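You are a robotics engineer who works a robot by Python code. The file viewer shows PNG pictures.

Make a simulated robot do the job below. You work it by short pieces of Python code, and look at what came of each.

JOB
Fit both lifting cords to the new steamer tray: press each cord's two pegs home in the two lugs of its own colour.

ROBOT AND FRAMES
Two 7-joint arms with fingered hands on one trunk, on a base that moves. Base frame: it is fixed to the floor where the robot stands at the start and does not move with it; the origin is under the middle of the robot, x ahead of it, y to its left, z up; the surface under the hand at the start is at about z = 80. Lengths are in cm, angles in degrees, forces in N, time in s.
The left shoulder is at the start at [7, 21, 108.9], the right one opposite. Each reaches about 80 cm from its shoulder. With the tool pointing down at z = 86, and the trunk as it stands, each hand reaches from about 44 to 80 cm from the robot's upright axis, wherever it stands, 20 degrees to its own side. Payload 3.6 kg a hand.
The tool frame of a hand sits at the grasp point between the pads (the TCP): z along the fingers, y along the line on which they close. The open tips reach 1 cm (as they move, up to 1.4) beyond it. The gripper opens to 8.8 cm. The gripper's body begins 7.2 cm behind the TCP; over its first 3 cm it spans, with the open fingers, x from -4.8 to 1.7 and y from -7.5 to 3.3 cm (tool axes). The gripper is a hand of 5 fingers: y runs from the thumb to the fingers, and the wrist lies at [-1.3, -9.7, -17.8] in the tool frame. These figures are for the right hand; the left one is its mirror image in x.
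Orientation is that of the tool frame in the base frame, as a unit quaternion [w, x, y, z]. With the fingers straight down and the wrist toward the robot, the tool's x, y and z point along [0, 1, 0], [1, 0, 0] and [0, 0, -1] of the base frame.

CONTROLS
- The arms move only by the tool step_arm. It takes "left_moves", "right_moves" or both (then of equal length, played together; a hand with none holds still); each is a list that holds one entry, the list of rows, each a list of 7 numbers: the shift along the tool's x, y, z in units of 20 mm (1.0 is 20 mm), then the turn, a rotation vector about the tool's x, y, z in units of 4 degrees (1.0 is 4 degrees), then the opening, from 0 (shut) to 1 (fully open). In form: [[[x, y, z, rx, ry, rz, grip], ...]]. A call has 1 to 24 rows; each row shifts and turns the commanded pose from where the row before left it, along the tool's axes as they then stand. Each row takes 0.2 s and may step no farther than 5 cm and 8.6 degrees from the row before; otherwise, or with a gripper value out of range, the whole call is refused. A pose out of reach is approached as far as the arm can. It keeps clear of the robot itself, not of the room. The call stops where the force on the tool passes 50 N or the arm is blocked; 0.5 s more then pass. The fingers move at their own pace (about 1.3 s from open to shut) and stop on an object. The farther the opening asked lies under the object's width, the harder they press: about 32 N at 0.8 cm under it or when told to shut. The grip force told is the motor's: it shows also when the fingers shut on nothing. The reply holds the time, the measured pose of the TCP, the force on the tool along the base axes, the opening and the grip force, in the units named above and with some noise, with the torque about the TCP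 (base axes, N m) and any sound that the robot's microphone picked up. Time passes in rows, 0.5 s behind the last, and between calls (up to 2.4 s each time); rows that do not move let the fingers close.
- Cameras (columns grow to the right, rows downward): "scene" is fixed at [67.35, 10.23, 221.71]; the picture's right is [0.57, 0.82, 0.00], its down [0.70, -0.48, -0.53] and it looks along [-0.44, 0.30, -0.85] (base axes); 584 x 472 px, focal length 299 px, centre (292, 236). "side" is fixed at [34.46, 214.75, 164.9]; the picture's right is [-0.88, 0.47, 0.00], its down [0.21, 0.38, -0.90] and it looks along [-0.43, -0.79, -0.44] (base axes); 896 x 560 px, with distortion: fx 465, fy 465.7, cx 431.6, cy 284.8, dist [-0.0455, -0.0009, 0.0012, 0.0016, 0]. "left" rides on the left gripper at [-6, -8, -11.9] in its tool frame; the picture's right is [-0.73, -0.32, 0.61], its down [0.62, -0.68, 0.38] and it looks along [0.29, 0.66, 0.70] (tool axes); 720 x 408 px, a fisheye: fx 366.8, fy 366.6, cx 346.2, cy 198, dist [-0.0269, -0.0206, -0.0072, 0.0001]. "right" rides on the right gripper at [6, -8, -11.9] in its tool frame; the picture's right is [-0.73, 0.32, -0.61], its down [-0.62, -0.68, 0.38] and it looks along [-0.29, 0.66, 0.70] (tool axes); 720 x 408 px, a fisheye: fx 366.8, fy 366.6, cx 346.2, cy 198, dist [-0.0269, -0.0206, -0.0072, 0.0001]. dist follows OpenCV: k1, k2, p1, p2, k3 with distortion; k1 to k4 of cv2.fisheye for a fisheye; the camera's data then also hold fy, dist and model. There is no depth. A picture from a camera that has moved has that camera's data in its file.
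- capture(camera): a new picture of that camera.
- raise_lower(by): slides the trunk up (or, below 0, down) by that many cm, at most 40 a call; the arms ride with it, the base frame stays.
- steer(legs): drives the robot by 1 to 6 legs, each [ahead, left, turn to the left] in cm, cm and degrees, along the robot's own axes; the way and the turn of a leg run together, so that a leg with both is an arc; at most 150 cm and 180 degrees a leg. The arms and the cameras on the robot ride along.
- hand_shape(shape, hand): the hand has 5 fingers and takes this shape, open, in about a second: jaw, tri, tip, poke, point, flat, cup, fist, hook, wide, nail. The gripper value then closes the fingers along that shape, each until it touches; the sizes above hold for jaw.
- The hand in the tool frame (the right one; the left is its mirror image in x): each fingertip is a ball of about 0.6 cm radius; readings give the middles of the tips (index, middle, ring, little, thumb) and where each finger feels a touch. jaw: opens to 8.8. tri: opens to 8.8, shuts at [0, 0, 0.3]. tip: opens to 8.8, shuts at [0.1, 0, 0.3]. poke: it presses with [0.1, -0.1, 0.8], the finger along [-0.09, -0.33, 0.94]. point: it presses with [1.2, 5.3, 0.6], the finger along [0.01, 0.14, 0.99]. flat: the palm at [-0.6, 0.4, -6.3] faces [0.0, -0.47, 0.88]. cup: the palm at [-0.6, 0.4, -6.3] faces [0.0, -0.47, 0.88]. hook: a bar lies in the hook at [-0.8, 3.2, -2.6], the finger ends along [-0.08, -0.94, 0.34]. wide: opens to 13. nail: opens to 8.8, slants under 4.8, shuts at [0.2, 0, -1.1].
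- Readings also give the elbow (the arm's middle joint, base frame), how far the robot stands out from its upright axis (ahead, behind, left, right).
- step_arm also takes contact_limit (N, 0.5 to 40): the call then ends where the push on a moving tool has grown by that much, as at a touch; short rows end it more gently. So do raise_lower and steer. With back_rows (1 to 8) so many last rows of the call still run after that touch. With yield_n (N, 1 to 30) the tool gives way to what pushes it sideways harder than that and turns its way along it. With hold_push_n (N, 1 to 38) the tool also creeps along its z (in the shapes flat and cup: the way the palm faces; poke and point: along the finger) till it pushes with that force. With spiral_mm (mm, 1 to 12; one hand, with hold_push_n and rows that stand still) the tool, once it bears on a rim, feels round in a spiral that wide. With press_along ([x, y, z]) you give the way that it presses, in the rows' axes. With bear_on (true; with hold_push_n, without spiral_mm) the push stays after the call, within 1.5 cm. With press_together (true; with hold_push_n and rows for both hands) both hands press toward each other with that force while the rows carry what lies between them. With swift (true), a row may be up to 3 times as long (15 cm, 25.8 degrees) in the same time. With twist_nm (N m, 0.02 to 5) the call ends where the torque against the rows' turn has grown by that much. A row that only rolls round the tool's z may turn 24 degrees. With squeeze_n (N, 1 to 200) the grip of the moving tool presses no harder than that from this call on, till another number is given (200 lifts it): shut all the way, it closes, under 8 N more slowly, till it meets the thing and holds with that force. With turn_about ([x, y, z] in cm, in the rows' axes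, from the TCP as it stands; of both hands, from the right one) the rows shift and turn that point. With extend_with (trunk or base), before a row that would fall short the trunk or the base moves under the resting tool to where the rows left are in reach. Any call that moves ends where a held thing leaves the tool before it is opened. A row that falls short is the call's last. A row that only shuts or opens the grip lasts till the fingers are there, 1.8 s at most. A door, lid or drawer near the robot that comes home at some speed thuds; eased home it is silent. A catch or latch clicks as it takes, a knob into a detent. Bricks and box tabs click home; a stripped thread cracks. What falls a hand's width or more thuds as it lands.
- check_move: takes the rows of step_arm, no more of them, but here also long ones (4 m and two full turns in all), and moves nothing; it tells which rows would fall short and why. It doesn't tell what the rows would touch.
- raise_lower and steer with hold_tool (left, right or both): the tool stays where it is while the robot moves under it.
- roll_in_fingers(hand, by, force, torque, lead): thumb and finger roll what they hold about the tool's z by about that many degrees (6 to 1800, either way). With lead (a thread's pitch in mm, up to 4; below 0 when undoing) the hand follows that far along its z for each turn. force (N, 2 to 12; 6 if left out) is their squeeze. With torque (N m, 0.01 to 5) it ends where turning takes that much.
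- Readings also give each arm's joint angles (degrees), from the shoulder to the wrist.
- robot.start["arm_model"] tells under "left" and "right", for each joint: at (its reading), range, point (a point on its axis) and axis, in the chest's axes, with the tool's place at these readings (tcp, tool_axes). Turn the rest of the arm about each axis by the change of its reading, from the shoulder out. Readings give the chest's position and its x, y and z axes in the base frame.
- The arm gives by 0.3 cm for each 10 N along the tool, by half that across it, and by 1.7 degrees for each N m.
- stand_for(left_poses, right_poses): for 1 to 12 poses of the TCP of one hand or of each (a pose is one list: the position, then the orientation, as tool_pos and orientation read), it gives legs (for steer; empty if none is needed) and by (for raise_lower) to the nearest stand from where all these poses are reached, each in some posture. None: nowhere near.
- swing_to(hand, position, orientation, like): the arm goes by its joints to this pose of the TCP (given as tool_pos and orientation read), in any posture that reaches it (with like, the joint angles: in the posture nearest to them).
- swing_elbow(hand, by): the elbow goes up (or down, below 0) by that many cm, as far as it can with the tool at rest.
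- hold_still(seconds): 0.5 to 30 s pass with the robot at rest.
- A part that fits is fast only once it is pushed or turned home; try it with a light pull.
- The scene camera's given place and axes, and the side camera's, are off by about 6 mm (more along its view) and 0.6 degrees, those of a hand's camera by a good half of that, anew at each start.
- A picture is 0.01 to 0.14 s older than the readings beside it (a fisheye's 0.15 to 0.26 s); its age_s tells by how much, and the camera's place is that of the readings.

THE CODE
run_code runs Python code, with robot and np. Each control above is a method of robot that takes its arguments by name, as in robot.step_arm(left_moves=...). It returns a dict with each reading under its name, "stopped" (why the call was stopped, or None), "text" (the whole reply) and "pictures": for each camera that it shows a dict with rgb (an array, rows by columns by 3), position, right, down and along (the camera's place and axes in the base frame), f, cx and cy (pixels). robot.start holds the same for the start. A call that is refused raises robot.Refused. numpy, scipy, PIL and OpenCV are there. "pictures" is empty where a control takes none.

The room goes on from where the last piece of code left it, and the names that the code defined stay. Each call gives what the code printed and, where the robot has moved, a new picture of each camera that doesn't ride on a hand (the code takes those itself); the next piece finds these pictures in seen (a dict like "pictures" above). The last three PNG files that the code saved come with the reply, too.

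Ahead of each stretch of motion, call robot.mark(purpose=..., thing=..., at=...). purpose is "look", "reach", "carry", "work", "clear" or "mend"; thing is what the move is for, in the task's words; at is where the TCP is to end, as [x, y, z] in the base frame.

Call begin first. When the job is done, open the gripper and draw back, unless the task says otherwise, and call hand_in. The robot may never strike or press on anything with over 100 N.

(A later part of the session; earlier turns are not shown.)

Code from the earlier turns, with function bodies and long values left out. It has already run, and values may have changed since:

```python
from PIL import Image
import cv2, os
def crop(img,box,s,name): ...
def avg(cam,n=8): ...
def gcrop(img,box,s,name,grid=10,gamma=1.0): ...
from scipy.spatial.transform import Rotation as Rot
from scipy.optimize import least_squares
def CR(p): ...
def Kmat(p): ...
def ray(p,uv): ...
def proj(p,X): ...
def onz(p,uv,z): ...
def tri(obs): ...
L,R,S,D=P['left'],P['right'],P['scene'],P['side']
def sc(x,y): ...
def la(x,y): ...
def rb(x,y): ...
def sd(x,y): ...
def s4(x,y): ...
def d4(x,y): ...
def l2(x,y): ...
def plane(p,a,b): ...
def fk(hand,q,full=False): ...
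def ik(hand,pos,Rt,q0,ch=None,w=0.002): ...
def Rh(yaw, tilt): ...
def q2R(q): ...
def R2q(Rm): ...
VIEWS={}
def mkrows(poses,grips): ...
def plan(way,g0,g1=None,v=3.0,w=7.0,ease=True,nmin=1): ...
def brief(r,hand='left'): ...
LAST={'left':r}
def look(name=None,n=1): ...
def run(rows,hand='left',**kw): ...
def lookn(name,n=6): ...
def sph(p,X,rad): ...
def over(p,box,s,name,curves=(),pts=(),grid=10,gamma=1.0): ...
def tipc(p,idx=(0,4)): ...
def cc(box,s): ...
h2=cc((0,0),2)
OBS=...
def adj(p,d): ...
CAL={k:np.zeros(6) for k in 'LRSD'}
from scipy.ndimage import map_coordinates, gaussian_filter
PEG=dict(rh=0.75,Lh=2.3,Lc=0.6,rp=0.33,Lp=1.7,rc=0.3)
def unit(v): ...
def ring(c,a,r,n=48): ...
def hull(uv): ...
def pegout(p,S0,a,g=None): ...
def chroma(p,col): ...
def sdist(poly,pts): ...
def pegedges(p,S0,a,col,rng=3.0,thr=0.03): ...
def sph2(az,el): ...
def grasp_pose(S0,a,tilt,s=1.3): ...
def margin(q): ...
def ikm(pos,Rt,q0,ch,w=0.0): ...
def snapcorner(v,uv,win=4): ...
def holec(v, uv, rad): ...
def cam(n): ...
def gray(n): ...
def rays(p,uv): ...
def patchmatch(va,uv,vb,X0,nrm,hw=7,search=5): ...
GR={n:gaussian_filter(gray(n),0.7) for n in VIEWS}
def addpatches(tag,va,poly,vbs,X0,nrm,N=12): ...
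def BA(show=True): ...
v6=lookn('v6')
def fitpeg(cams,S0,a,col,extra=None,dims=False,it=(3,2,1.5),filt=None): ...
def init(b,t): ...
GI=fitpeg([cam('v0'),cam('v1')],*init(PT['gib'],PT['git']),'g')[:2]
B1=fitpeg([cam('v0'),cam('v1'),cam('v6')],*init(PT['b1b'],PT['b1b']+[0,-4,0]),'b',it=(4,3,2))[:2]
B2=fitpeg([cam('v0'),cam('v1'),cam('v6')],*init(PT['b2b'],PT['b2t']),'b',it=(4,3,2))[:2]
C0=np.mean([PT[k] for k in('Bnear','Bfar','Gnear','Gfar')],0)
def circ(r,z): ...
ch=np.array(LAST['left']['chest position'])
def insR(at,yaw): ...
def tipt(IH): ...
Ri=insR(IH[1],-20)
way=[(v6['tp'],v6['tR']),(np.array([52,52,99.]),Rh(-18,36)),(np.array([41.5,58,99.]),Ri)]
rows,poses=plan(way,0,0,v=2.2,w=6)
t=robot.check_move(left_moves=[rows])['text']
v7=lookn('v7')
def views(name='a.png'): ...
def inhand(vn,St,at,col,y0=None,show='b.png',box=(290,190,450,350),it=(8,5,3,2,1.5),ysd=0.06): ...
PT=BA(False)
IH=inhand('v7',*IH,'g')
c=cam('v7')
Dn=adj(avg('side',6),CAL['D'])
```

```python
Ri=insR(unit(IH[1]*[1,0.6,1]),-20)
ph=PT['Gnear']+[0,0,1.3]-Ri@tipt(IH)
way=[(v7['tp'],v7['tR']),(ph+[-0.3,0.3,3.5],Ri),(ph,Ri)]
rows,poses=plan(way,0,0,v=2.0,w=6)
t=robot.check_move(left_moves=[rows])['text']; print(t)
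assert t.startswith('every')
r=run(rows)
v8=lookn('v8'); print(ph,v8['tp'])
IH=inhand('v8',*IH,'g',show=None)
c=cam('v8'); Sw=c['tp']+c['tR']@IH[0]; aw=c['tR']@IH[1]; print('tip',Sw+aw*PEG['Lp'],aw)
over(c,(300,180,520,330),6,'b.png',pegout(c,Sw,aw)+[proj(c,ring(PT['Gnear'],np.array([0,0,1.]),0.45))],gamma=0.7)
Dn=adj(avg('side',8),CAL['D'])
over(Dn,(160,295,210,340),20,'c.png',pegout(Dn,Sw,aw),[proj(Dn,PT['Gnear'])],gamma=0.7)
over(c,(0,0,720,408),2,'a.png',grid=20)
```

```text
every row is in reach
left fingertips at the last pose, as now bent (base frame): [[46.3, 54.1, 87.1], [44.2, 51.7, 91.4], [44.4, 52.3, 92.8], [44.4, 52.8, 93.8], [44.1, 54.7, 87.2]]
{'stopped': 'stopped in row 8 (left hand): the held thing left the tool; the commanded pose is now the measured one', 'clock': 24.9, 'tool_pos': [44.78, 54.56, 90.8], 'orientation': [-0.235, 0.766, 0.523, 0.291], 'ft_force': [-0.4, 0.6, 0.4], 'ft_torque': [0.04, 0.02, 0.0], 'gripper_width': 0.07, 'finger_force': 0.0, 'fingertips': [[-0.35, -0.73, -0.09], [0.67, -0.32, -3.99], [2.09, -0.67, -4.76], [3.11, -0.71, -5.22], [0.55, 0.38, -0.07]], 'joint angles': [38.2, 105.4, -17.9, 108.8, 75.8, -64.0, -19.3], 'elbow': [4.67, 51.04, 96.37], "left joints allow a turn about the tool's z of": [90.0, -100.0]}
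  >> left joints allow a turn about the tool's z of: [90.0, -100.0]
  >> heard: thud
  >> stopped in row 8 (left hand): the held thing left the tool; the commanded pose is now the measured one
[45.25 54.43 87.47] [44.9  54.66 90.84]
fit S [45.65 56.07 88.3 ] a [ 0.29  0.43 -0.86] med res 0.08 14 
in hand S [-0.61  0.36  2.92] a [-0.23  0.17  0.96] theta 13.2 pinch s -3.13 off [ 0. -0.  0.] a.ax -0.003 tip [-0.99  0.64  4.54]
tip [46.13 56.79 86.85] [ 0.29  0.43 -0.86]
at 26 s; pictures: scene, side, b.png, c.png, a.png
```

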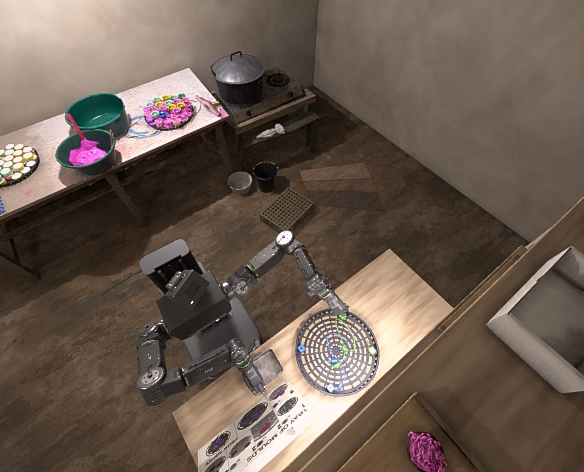

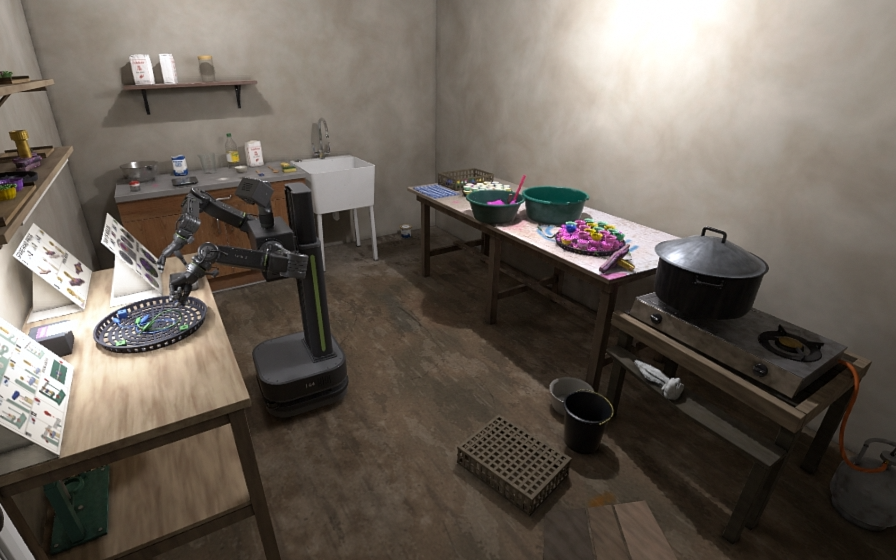

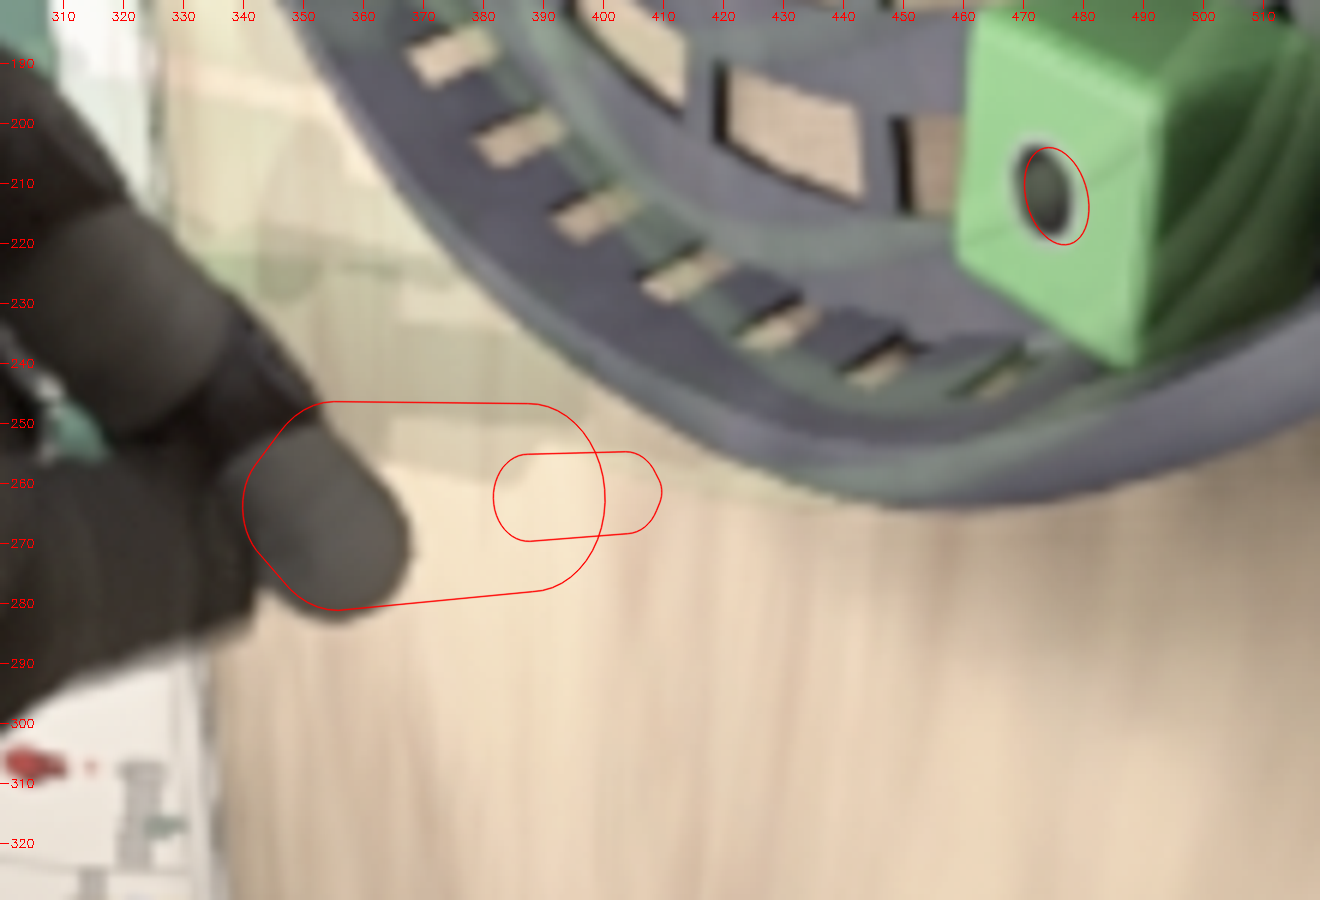

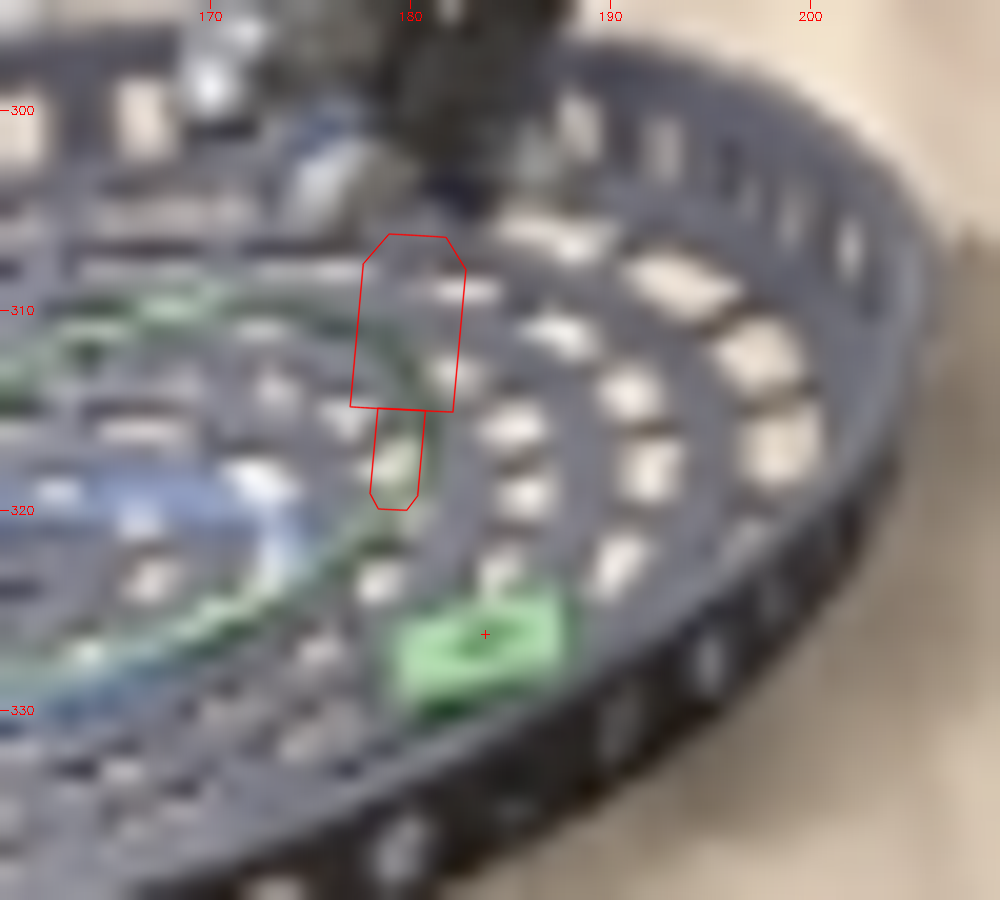

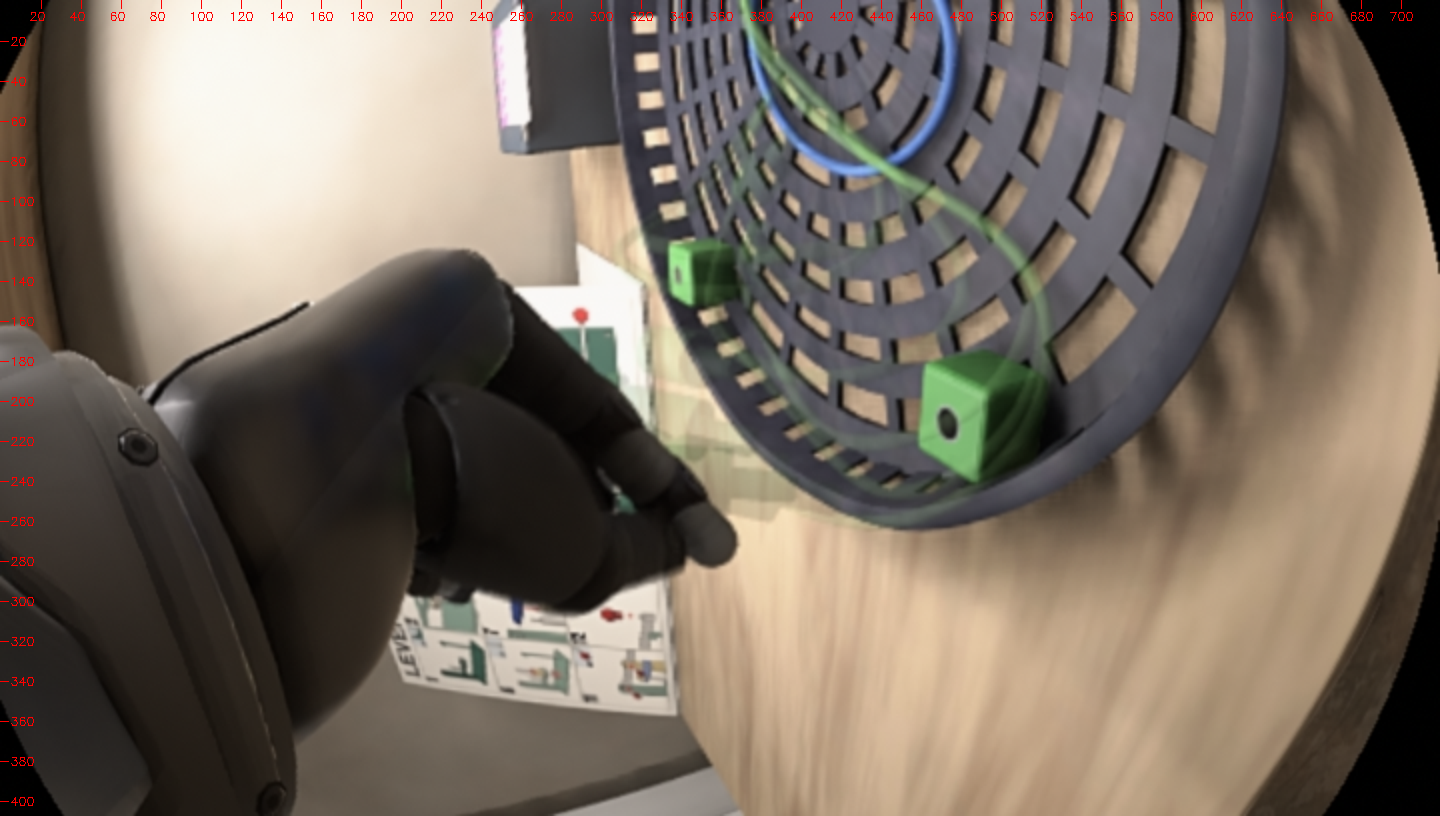

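```python
Sn,Dn=views()
v8=lookn('v8'); over(cam('v8'),(0,0,720,408),2,'c.png',grid=20)
print(v8['tp'],v8['age_s'])
```

```text
[44.89 54.66 90.84] 0.242
at 26 s; pictures: a.png, c.png
```

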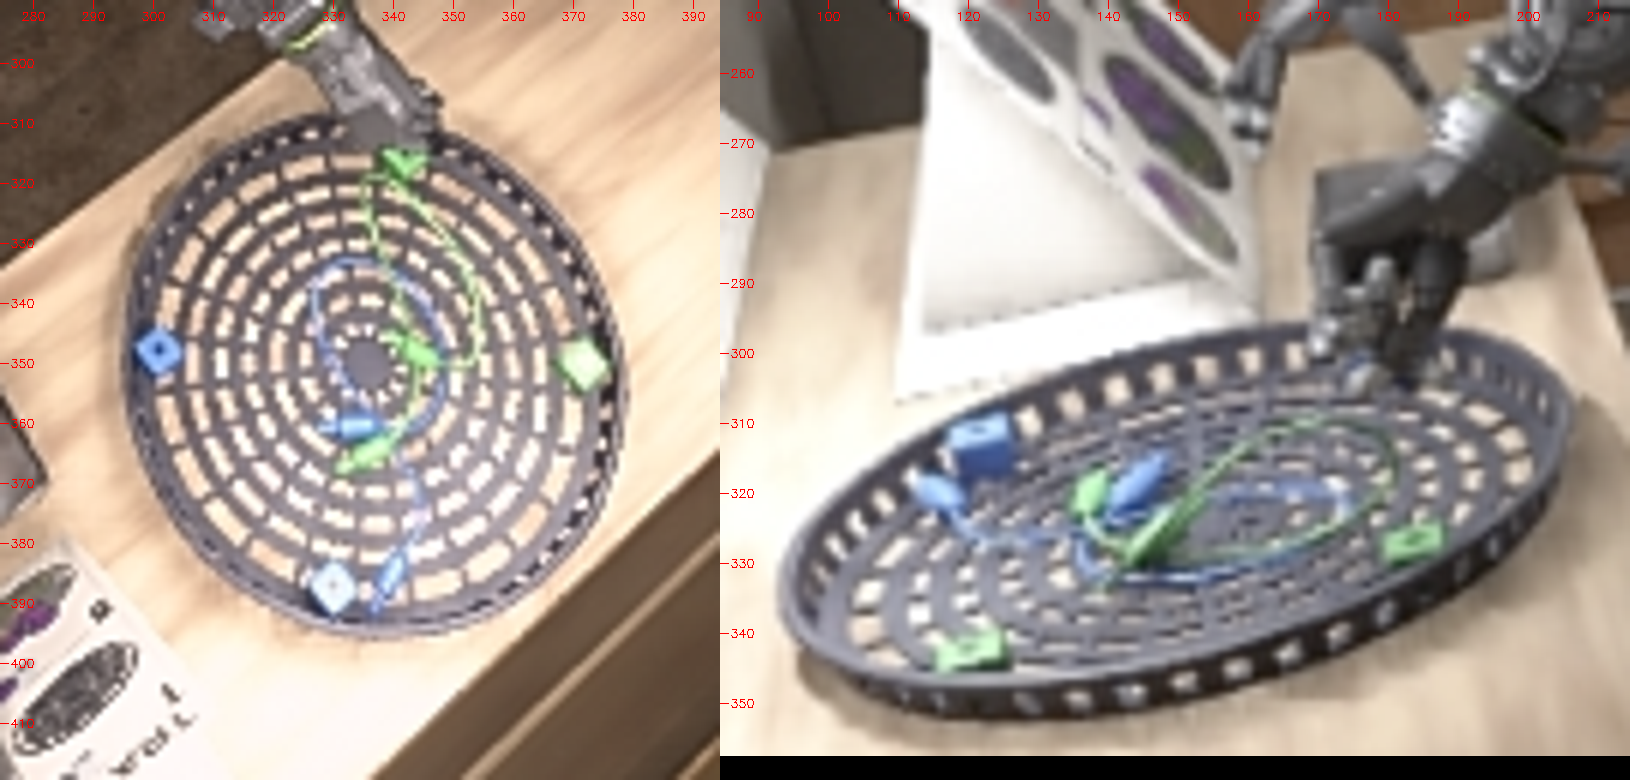

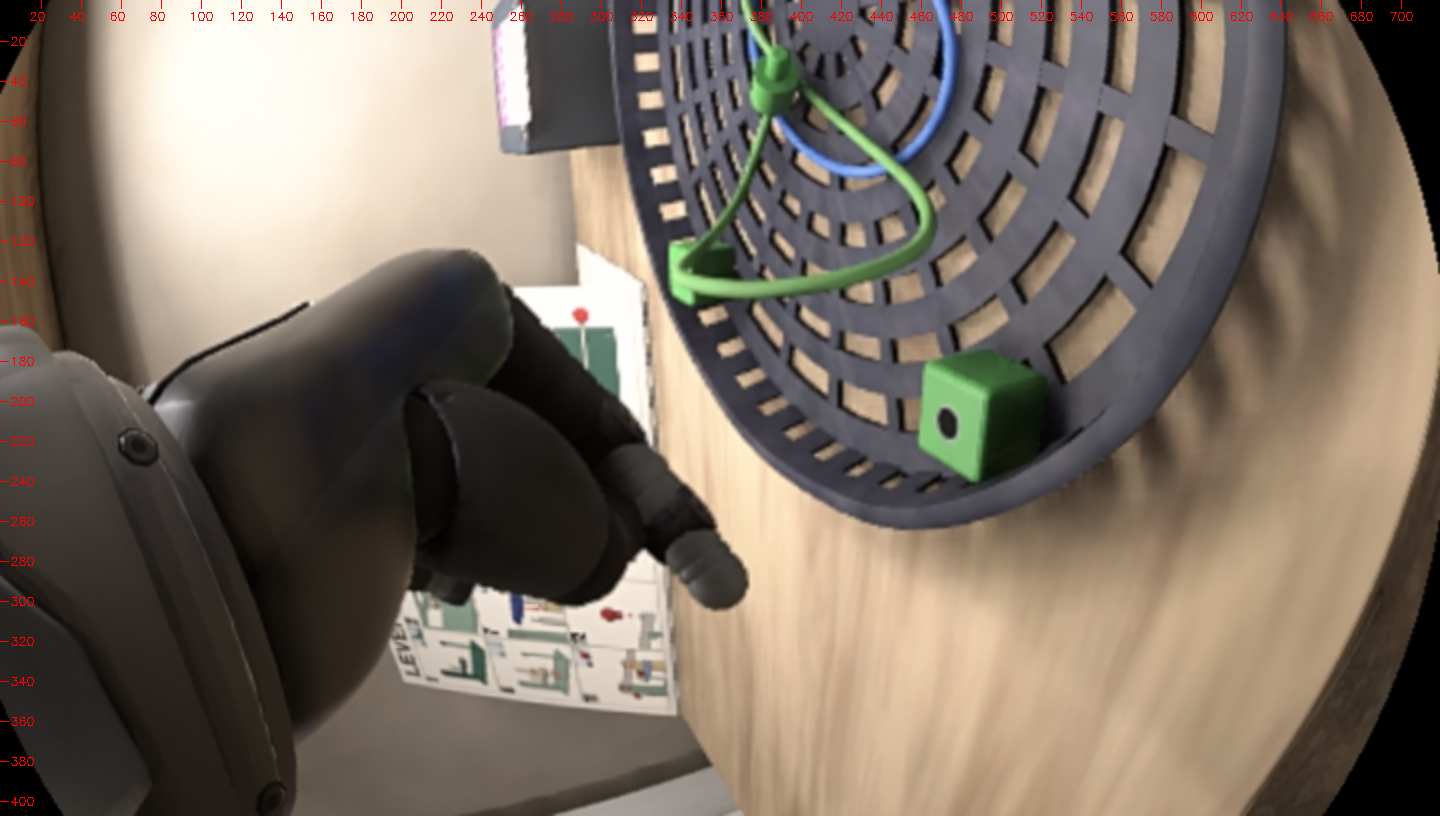

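```python
Sn=adj(avg('scene',12),CAL['S']); Dn=adj(avg('side',12),CAL['D'])
over(Sn,(315,320,365,395),14,'a.png'); over(Dn,(110,300,190,345),16,'b.png',gamma=0.75)
over(cam('v8'),(350,0,440,80),10,'c.png',gamma=0.8)
```

```text
at 26 s; pictures: a.png, b.png, c.png
```

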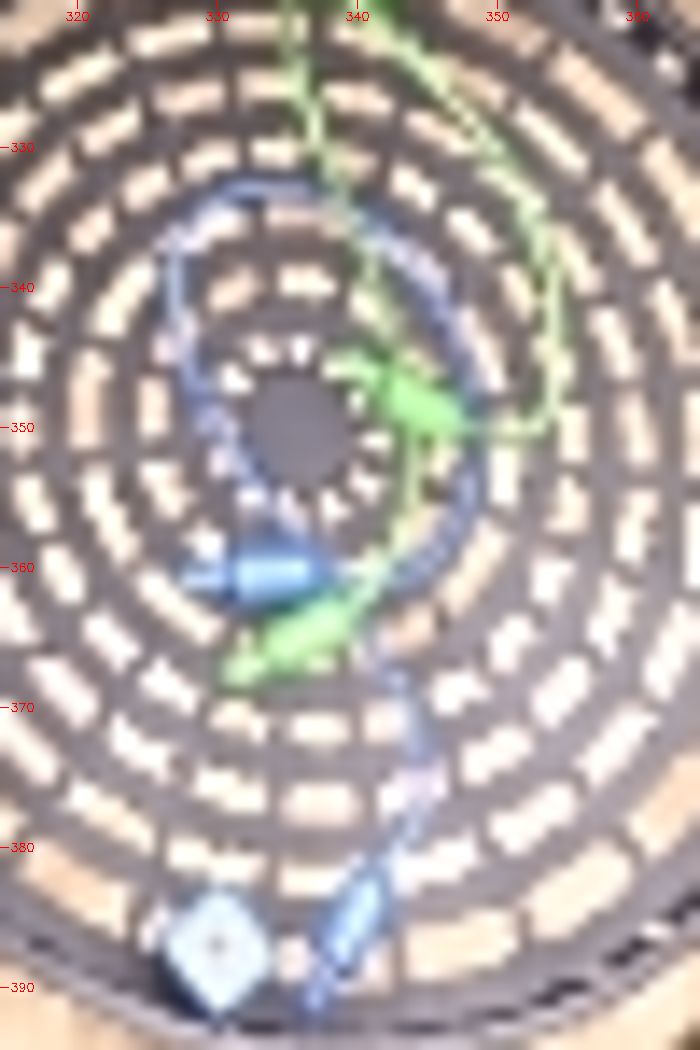

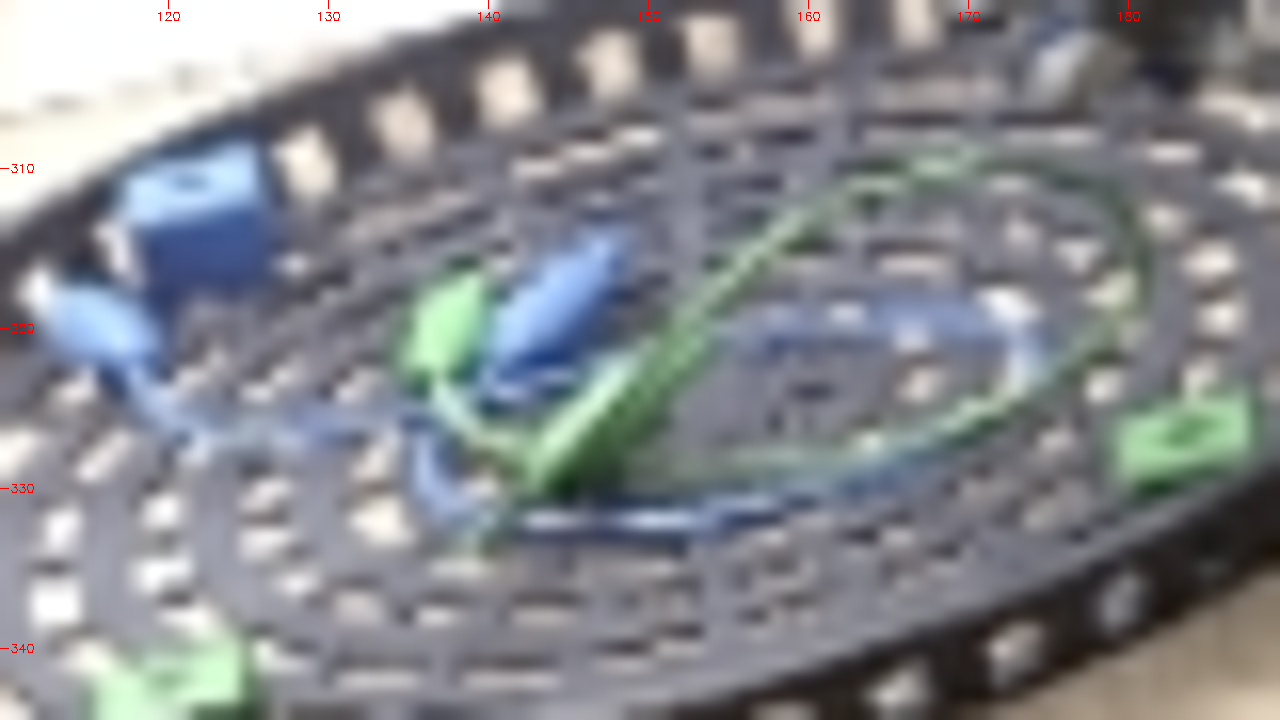

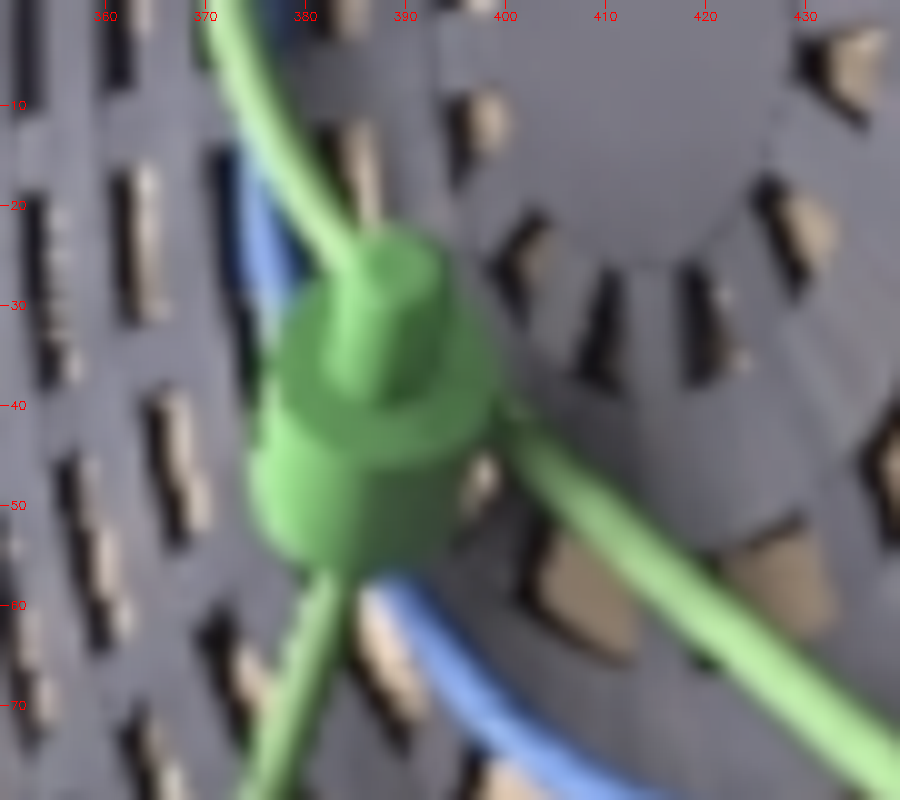

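```python
s14=cc((315,320),14); d16=cc((110,300),16); k10=cc((350,0),10); c=cam('v8')
E={}
E['g1t']=tri([(Sn,s14(337,362)),(c,k10(402,262))]); E['g1s']=tri([(Sn,s14(385,386)),(c,k10(386,365)),(Dn,d16(622,392))])
E['g1b']=tri([(Sn,s14(462,425)),(Dn,d16(535,485))])
E['g2t']=tri([(Sn,s14(222,680)),(Dn,d16(474,275))]); E['g2b']=tri([(Sn,s14(348,612)),(Dn,d16(430,368))])
E['b1t']=tri([(Sn,s14(182,581)),(Dn,d16(622,238))]); E['b1b']=tri([(Sn,s14(332,574)),(Dn,d16(497,360))])
E['b2t']=tri([(Sn,s14(308,1012)),(Dn,d16(45,295))]); E['b2b']=tri([(Sn,s14(378,878)),(Dn,d16(128,358))])
for k,v in E.items(): print(k,*v)
for n in('g1','g2','b1','b2'):
    a=E[n+'t'][0]-E[n+'b'][0]; print(n,np.linalg.norm(a).round(2),'yaw',np.degrees(np.arctan2(a[0],-a[1])).round(),'el',np.degrees(np.arcsin(unit(a)[2])).round())
G1=fitpeg([c],E['g1s'][0],unit(E['g1t'][0]-E['g1b'][0]),'g',extra=lambda S,b:(S-E['g1s'][0])/0.3,it=(6,4,2))[:2]
over(c,(350,0,440,80),10,'c.png',pegout(c,*G1))
```

```text
g1t [55.19 44.65 82.78] [array([ 0.3, -0.2]), array([ 0. , -0.1])]
g1s [56.69 45.4  82.09] [array([0.1, 0.3]), array([-0.1, -0. ]), array([0.6, 0.3])]
g1b [58.8  46.92 81.26] [array([-0., -0.]), array([-0.,  0.])]
g2t [60.34 35.87 81.33] [array([-0.1, -0.1]), array([-0.1,  0. ])]
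g2b [61.06 40.34 81.4 ] [array([-0., -0.]), array([-0.,  0.])]
b1t [57.23 36.51 81.75] [array([-0.4, -0.4]), array([-0.4,  0.1])]
b1b [59.78 40.61 81.36] [array([-0.3, -0.2]), array([-0.3,  0.1])]
b2t [69.2  32.33 81.45] [array([0.4, 0.3]), array([ 0.4, -0.1])]
b2b [67.4  36.33 81.32] [array([-0., -0.]), array([-0.,  0.])]
g1 4.53 yaw -58.0 el 20.0
g2 4.52 yaw -9.0 el -1.0
b1 4.84 yaw -32.0 el 5.0
b2 4.38 yaw 24.0 el 2.0
fit S [56.53 45.4  82.18] a [-0.84 -0.45  0.32] med res 0.43 60
at 26 s; pictures: c.png
```

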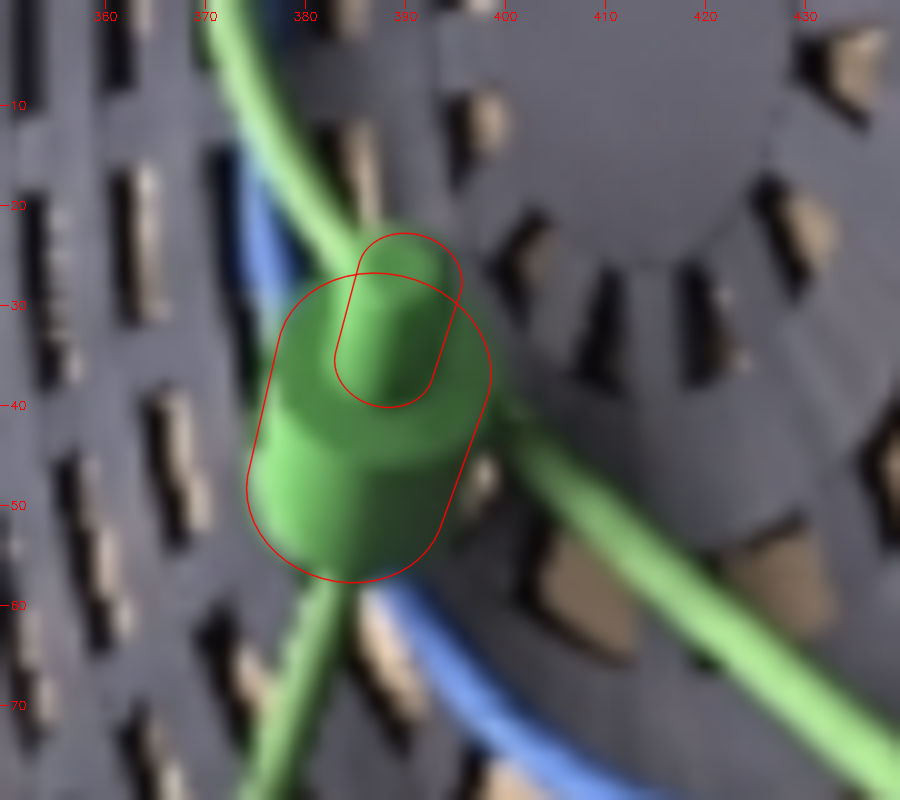

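```python
G2=init(E['g2b'][0],E['g2t'][0])
pg,Rg,yaw=grasp_pose(*G2,-34,1.3); print(pg,yaw)
ch=np.array(LAST['left']['chest position']); print(ikm(pg,Rg,np.array([-55,135,50,66,141,-41,10.]),ch))
pre=pg+G2[1]*1.8+[0,0,4.0]
way=[(v8['tp'],v8['tR']),(np.array([48,51,94.5]),Rh(-18,28)),(np.array([56,41,93.]),Rh(-12,-12)),(pre,Rg)]
rows,poses=plan(way,0.3,0.36,v=3,w=7)
print(len(rows))
rows2,_=plan([(pre,Rg),(pg+G2[1]*1.8,Rg),(pg,Rg)],0.36,v=3)
t=robot.check_move(left_moves=[rows+rows2])['text']; print(t)
```

```text
[60.85 38.88 81.69] -9.221598139927249
(array([-62.38, 122.77,  52.45,  56.74, 152.52, -60.02, -16.48]), np.float64(0.011453397170002214))
15
every row is in reach
left fingertips at the last pose, as now bent (base frame): [[58.8, 39.2, 82.8], [61.5, 41.8, 84.8], [60.9, 43.5, 84.7], [61.0, 44.5, 84.7], [62.3, 39.2, 82.1]]
at 26 s; pictures: scene, side
```

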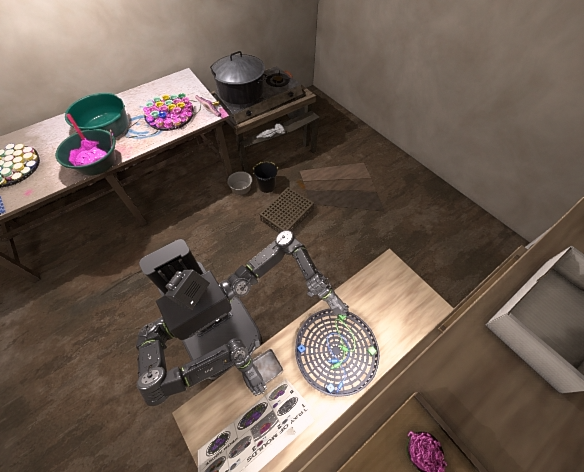

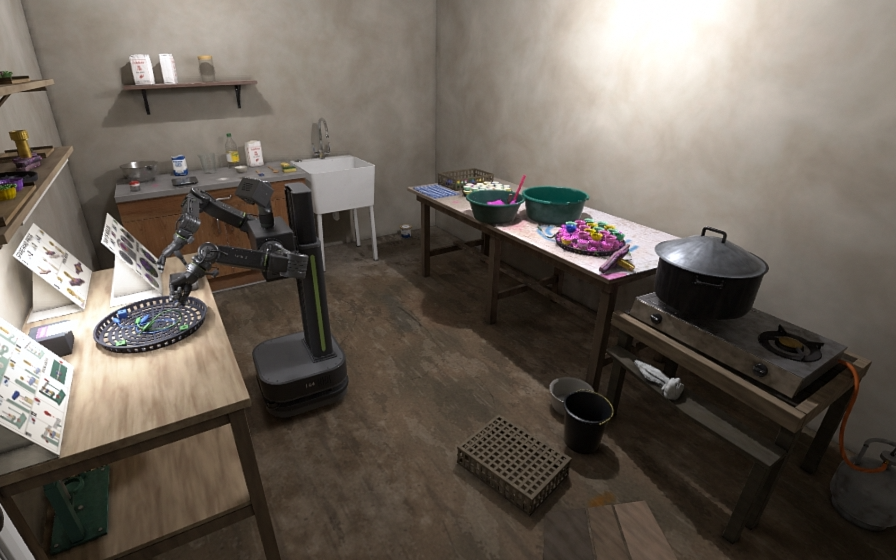

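```python
robot.mark(purpose="mend",thing="green cord: take it up again by its other peg",at=[60.85,38.9,81.6])
way=[(v8['tp'],v8['tR']),(np.array([48,51,94.5]),Rh(-18,28)),(np.array([55,41.5,93.]),Rh(-12,-10)),(np.array([58.5,38,89.]),Rh(-10,-27))]
rows,poses=plan(way,0.3,0.36,v=3,w=7)
t=robot.check_move(left_moves=[rows])['text']; print(t)
assert t.startswith('every')
r=run(rows,squeeze_n=12)
v9=lookn('v9'); print(v9['tp'])
c=cam('v9'); over(c,(0,0,720,408),2,'c.png',pegout(c,*G2),grid=20)
```

```text
every row is in reach
left fingertips at the last pose, as now bent (base frame): [[56.4, 38.2, 90.0], [59.1, 40.6, 92.4], [58.6, 42.2, 92.6], [58.6, 43.2, 92.6], [59.9, 38.2, 89.5]]
{'stopped': None, 'clock': 28.9, 'tool_pos': [58.34, 38.14, 88.87], 'orientation': [0.148, 0.746, 0.625, -0.178], 'ft_force': [0.6, 0.0, -0.7], 'ft_torque': [-0.01, -0.01, 0.01], 'gripper_width': 3.1, 'finger_force': 0.1, 'fingertips': [[-0.04, 2.15, 0.33], [0.81, -0.37, -3.88], [2.09, -0.67, -4.76], [3.11, -0.71, -5.22], [-0.03, -2.22, 0.25]], 'joint angles': [-42.0, 124.2, 39.5, 65.4, 147.8, -61.5, -9.7], 'elbow': [20.96, 45.53, 101.42], "left joints allow a turn about the tool's z of": [30.0, -80.0]}
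  >> left joints allow a turn about the tool's z of: [30.0, -80.0]
[58.39 38.28 88.88]
at 29 s; pictures: scene, side, c.png
```

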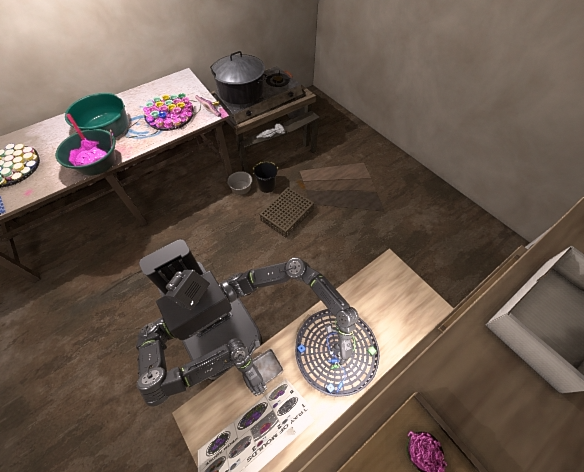

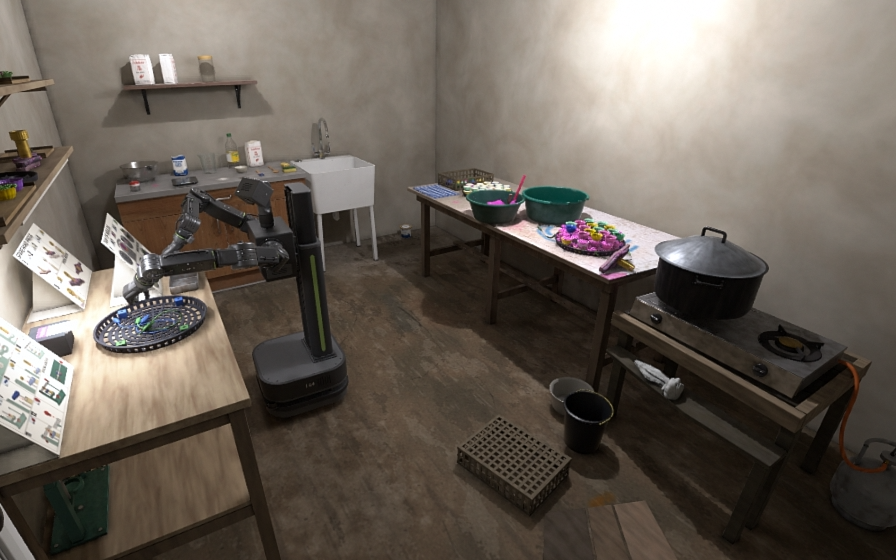

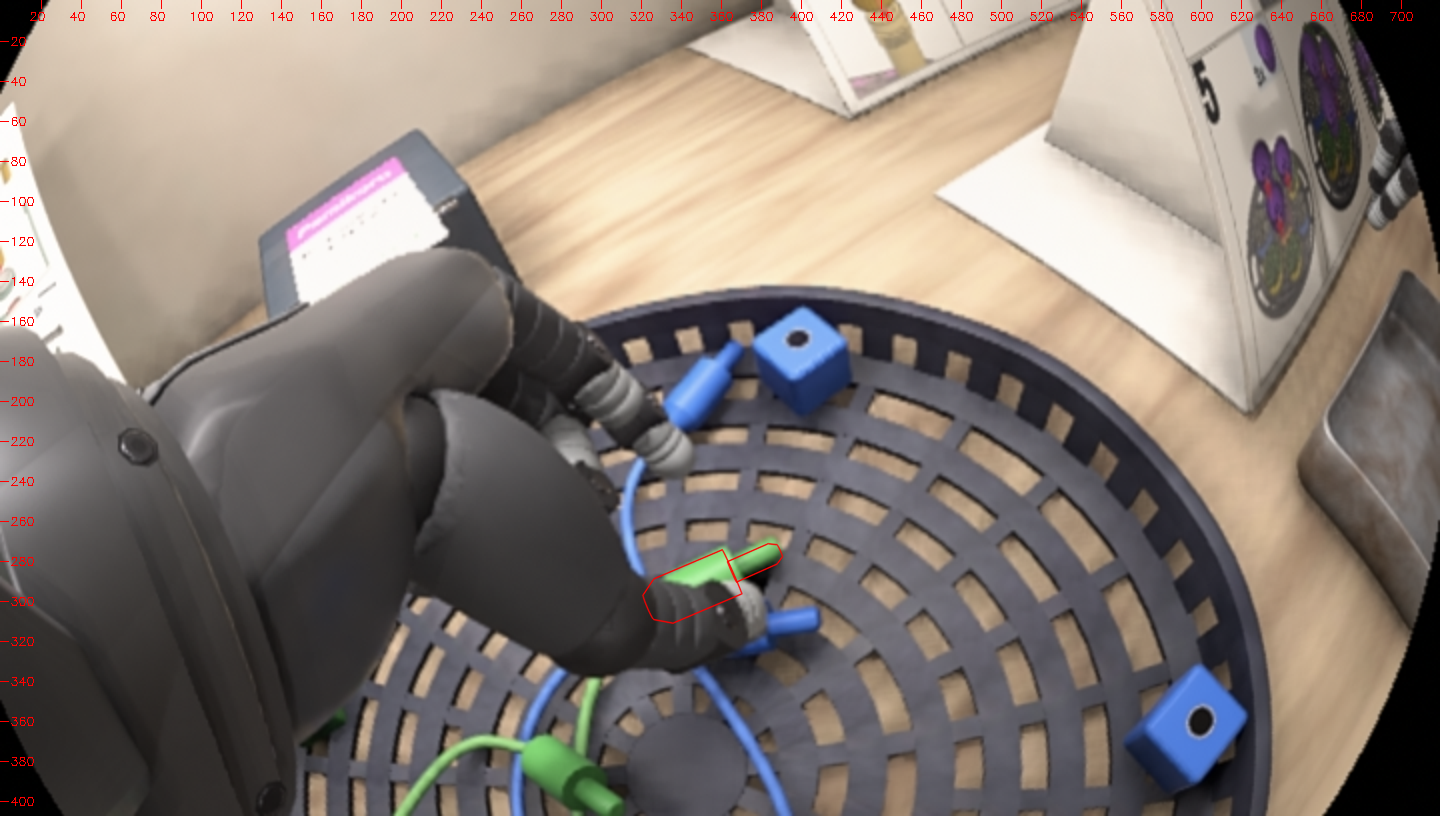

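```python
OBS['Bfar']['v9']=holec('v9',h2(798,338),8); OBS['Bnear']['v9']=holec('v9',h2(1200,720),11)
print(OBS['Bfar']['v9'],proj(cam('v9'),PT['Bfar']),OBS['Bnear']['v9'],proj(cam('v9'),PT['Bnear']))
OBS['Gnear']['v8']=holec('v8',h2(947,423),11); print(OBS['Gnear']['v8'],proj(cam('v8'),PT['Gnear']))
GR['v9']=gaussian_filter(gray('v9'),0.7)
addpatches('fl9','v9',[(420,215),(500,225),(570,320),(540,390),(430,390)],['v1','v6'],(56,42,80.2),(0,0,1),8)
PT=BA(False); print(); print({k:PT[k] for k in('Bnear','Bfar','Gnear','Gfar')}); print('floor',np.mean([PT[k][2] for k in PT if k.startswith('_fl')]))
c=cam('v9'); over(c,(310,255,430,345),10,'a.png',pegout(c,*G2)+pegout(c,*init(E['b1b'][0],E['b1t'][0])))
```

```text
[398.49 168.97] [397.97 171.09] [599.95 360.36] [601.98 370.05]
[473.55 211.14] [475.38 212.1 ]
fl9 3 8
{'L': array([ 0.26,  0.05, -0.7 , -0.17,  0.27,  0.19]), 'R': array([ 0.67, -0.05, -0.48, -0.02, -0.25,  0.02]), 'S': array([ 0.  , -0.01, -0.05, -0.  ,  0.08, -0.3 ]), 'D': array([ 0.18, -0.22,  0.15, -0.1 , -0.09, -0.07])} [0.03 0.03 0.05 0.07 0.08 0.08] rms 0.8278865509156709
{'v0': [0.01, -0.02, -0.01, 0.07, -0.01, 0.01], 'v1': [-0.03, -0.0, 0.08, -0.02, -0.06, -0.01], 'v2': [0.0, -0.02, -0.01, 0.01, 0.0, -0.02], 'v4': [0.0, -0.02, -0.03, 0.03, 0.01, 0.01], 'v6': [-0.01, -0.04, -0.0, 0.06, -0.0, -0.05], 'v7': [-0.0, 0.01, 0.01, -0.03, -0.0, 0.01], 'v8': [0.02, 0.01, -0.01, -0.01, 0.03, 0.0], 'v9': [0.02, 0.06, -0.04, -0.11, 0.05, 0.03]}
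tip v1 0 [1.82 1.91]; tip v1 4 [0.27 0.37]; tip v2 0 [0.25 0.47]; tip v2 4 [0.64 2.36]; tip v0 0 [-0.72  1.58]; tip v0 4 [-2.31 -0.59]; 
{'Bnear': array([46.65, 29.87, 82.98]), 'Bfar': array([66.09, 30.85, 82.99]), 'Gnear': array([45.42, 54.35, 83.01]), 'Gfar': array([64.99, 55.32, 83.03])}
floor 80.47510268979035
at 29 s; pictures: a.png
```

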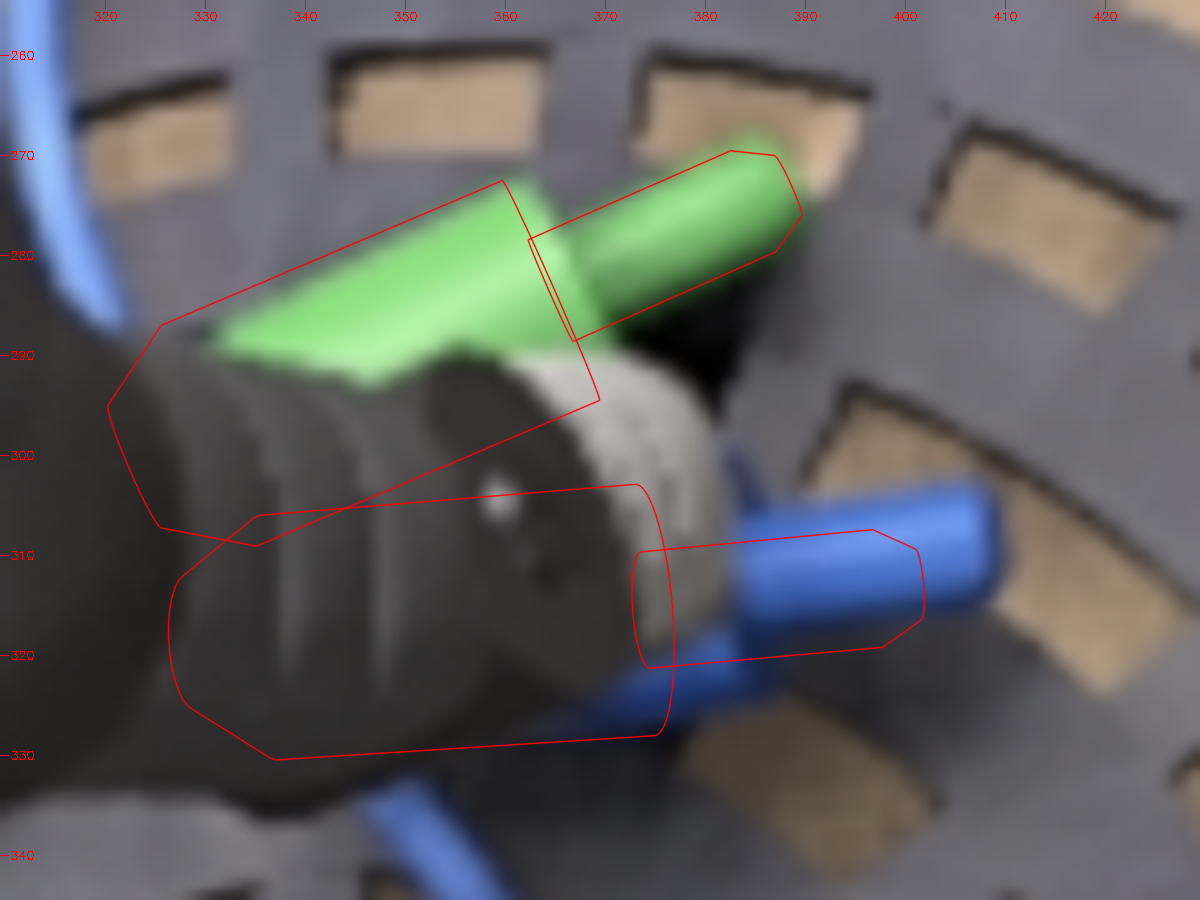

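```python
t9=lookn('t9'); print(t9['tp'],v9['tp'],Rot.from_matrix(t9['tR'].T@v9['tR']).as_rotvec(degrees=True),holec('t9',h2(1200,720),11),holec('t9',h2(798,338),8)); del VIEWS['t9']
for k in('Bnear','Bfar','Gnear','Gfar'): print(k,{v:np.round(proj(cam(v),PT[k])-uv,1).tolist() for v,uv in OBS[k].items()})
Sn2=avg('scene',12); Dn2=avg('side',12)
def shift(a,b,box):
    x0,y0,x1,y1=box; A=cv2.cvtColor(a,cv2.COLOR_RGB2GRAY).astype(float); B=cv2.cvtColor(b,cv2.COLOR_RGB2GRAY).astype(float)
    A=gaussian_filter(A,.6);B=gaussian_filter(B,.6); yy,xx=np.mgrid[y0:y1,x0:x1]; a_=A[yy,xx]; a_=(a_-a_.mean())/a_.std()
    def f(s):
        b_=map_coordinates(B,[yy+s[1],xx+s[0]],order=3); return ((b_-b_.mean())/b_.std()-a_).ravel()
    return least_squares(f,[0.05,0.05]).x
for nm,box in (('Bn',(296,338,314,360)),('Gf',(362,338,380,362)),('tin',(268,345,285,375))): print(nm,shift(S['rgb'],Sn2['rgb'],box),shift(S['rgb'],Sn['rgb'],box))
for nm,box in (('Bn',(170,294,200,310)),('Gf',(105,336,135,354)),('Gn',(175,322,200,342))): print('side',nm,shift(D['rgb'],Dn2['rgb'],box))
c=cam('v9'); over(c,(540,300,650,408),8,'a.png',[proj(c,circ(18,83)),proj(c,circ(17.5,80.5))],[proj(c,PT['Bnear'])])
```

```text
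[58.39 38.28 88.88] [58.39 38.28 88.88] [0. 0. 0.] [599.96 360.36] [398.51 168.97]
Bnear {'v0': [-0.4, -0.9], 'R': [2.1, -0.1], 'S': [0.0, 0.4], 'D': [-0.1, 0.4], 'v9': [0.4, 4.3]}
Bfar {'v0': [0.2, 0.1], 'v1': [0.7, -0.1], 'R': [0.2, 0.7], 'S': [-0.0, -0.0], 'D': [-0.2, 0.0], 'v2': [0.3, -0.2], 'v4': [-0.9, 0.2], 'v6': [0.1, -0.2], 'v9': [-0.8, 0.1]}
Gnear {'v0': [0.2, -0.3], 'S': [0.0, 0.0], 'D': [0.2, -0.1], 'v7': [-0.5, 0.0], 'v8': [0.4, 0.1]}
Gfar {'S': [0.1, -0.2], 'D': [0.1, -0.2], 'v6': [0.1, -0.4], 'v7': [0.4, 0.4]}
Bn [ 0.03 -0.  ] [ 0.02 -0.01]
Gf [-0.01  0.01] [-0.01  0.01]
tin [ 0.01 -0.1 ] [-0.01 -0.  ]
side Bn [0.   0.04]
side Gf [-0. -0.]
side Gn [ 0.   -0.11]
at 29 s; pictures: a.png
```

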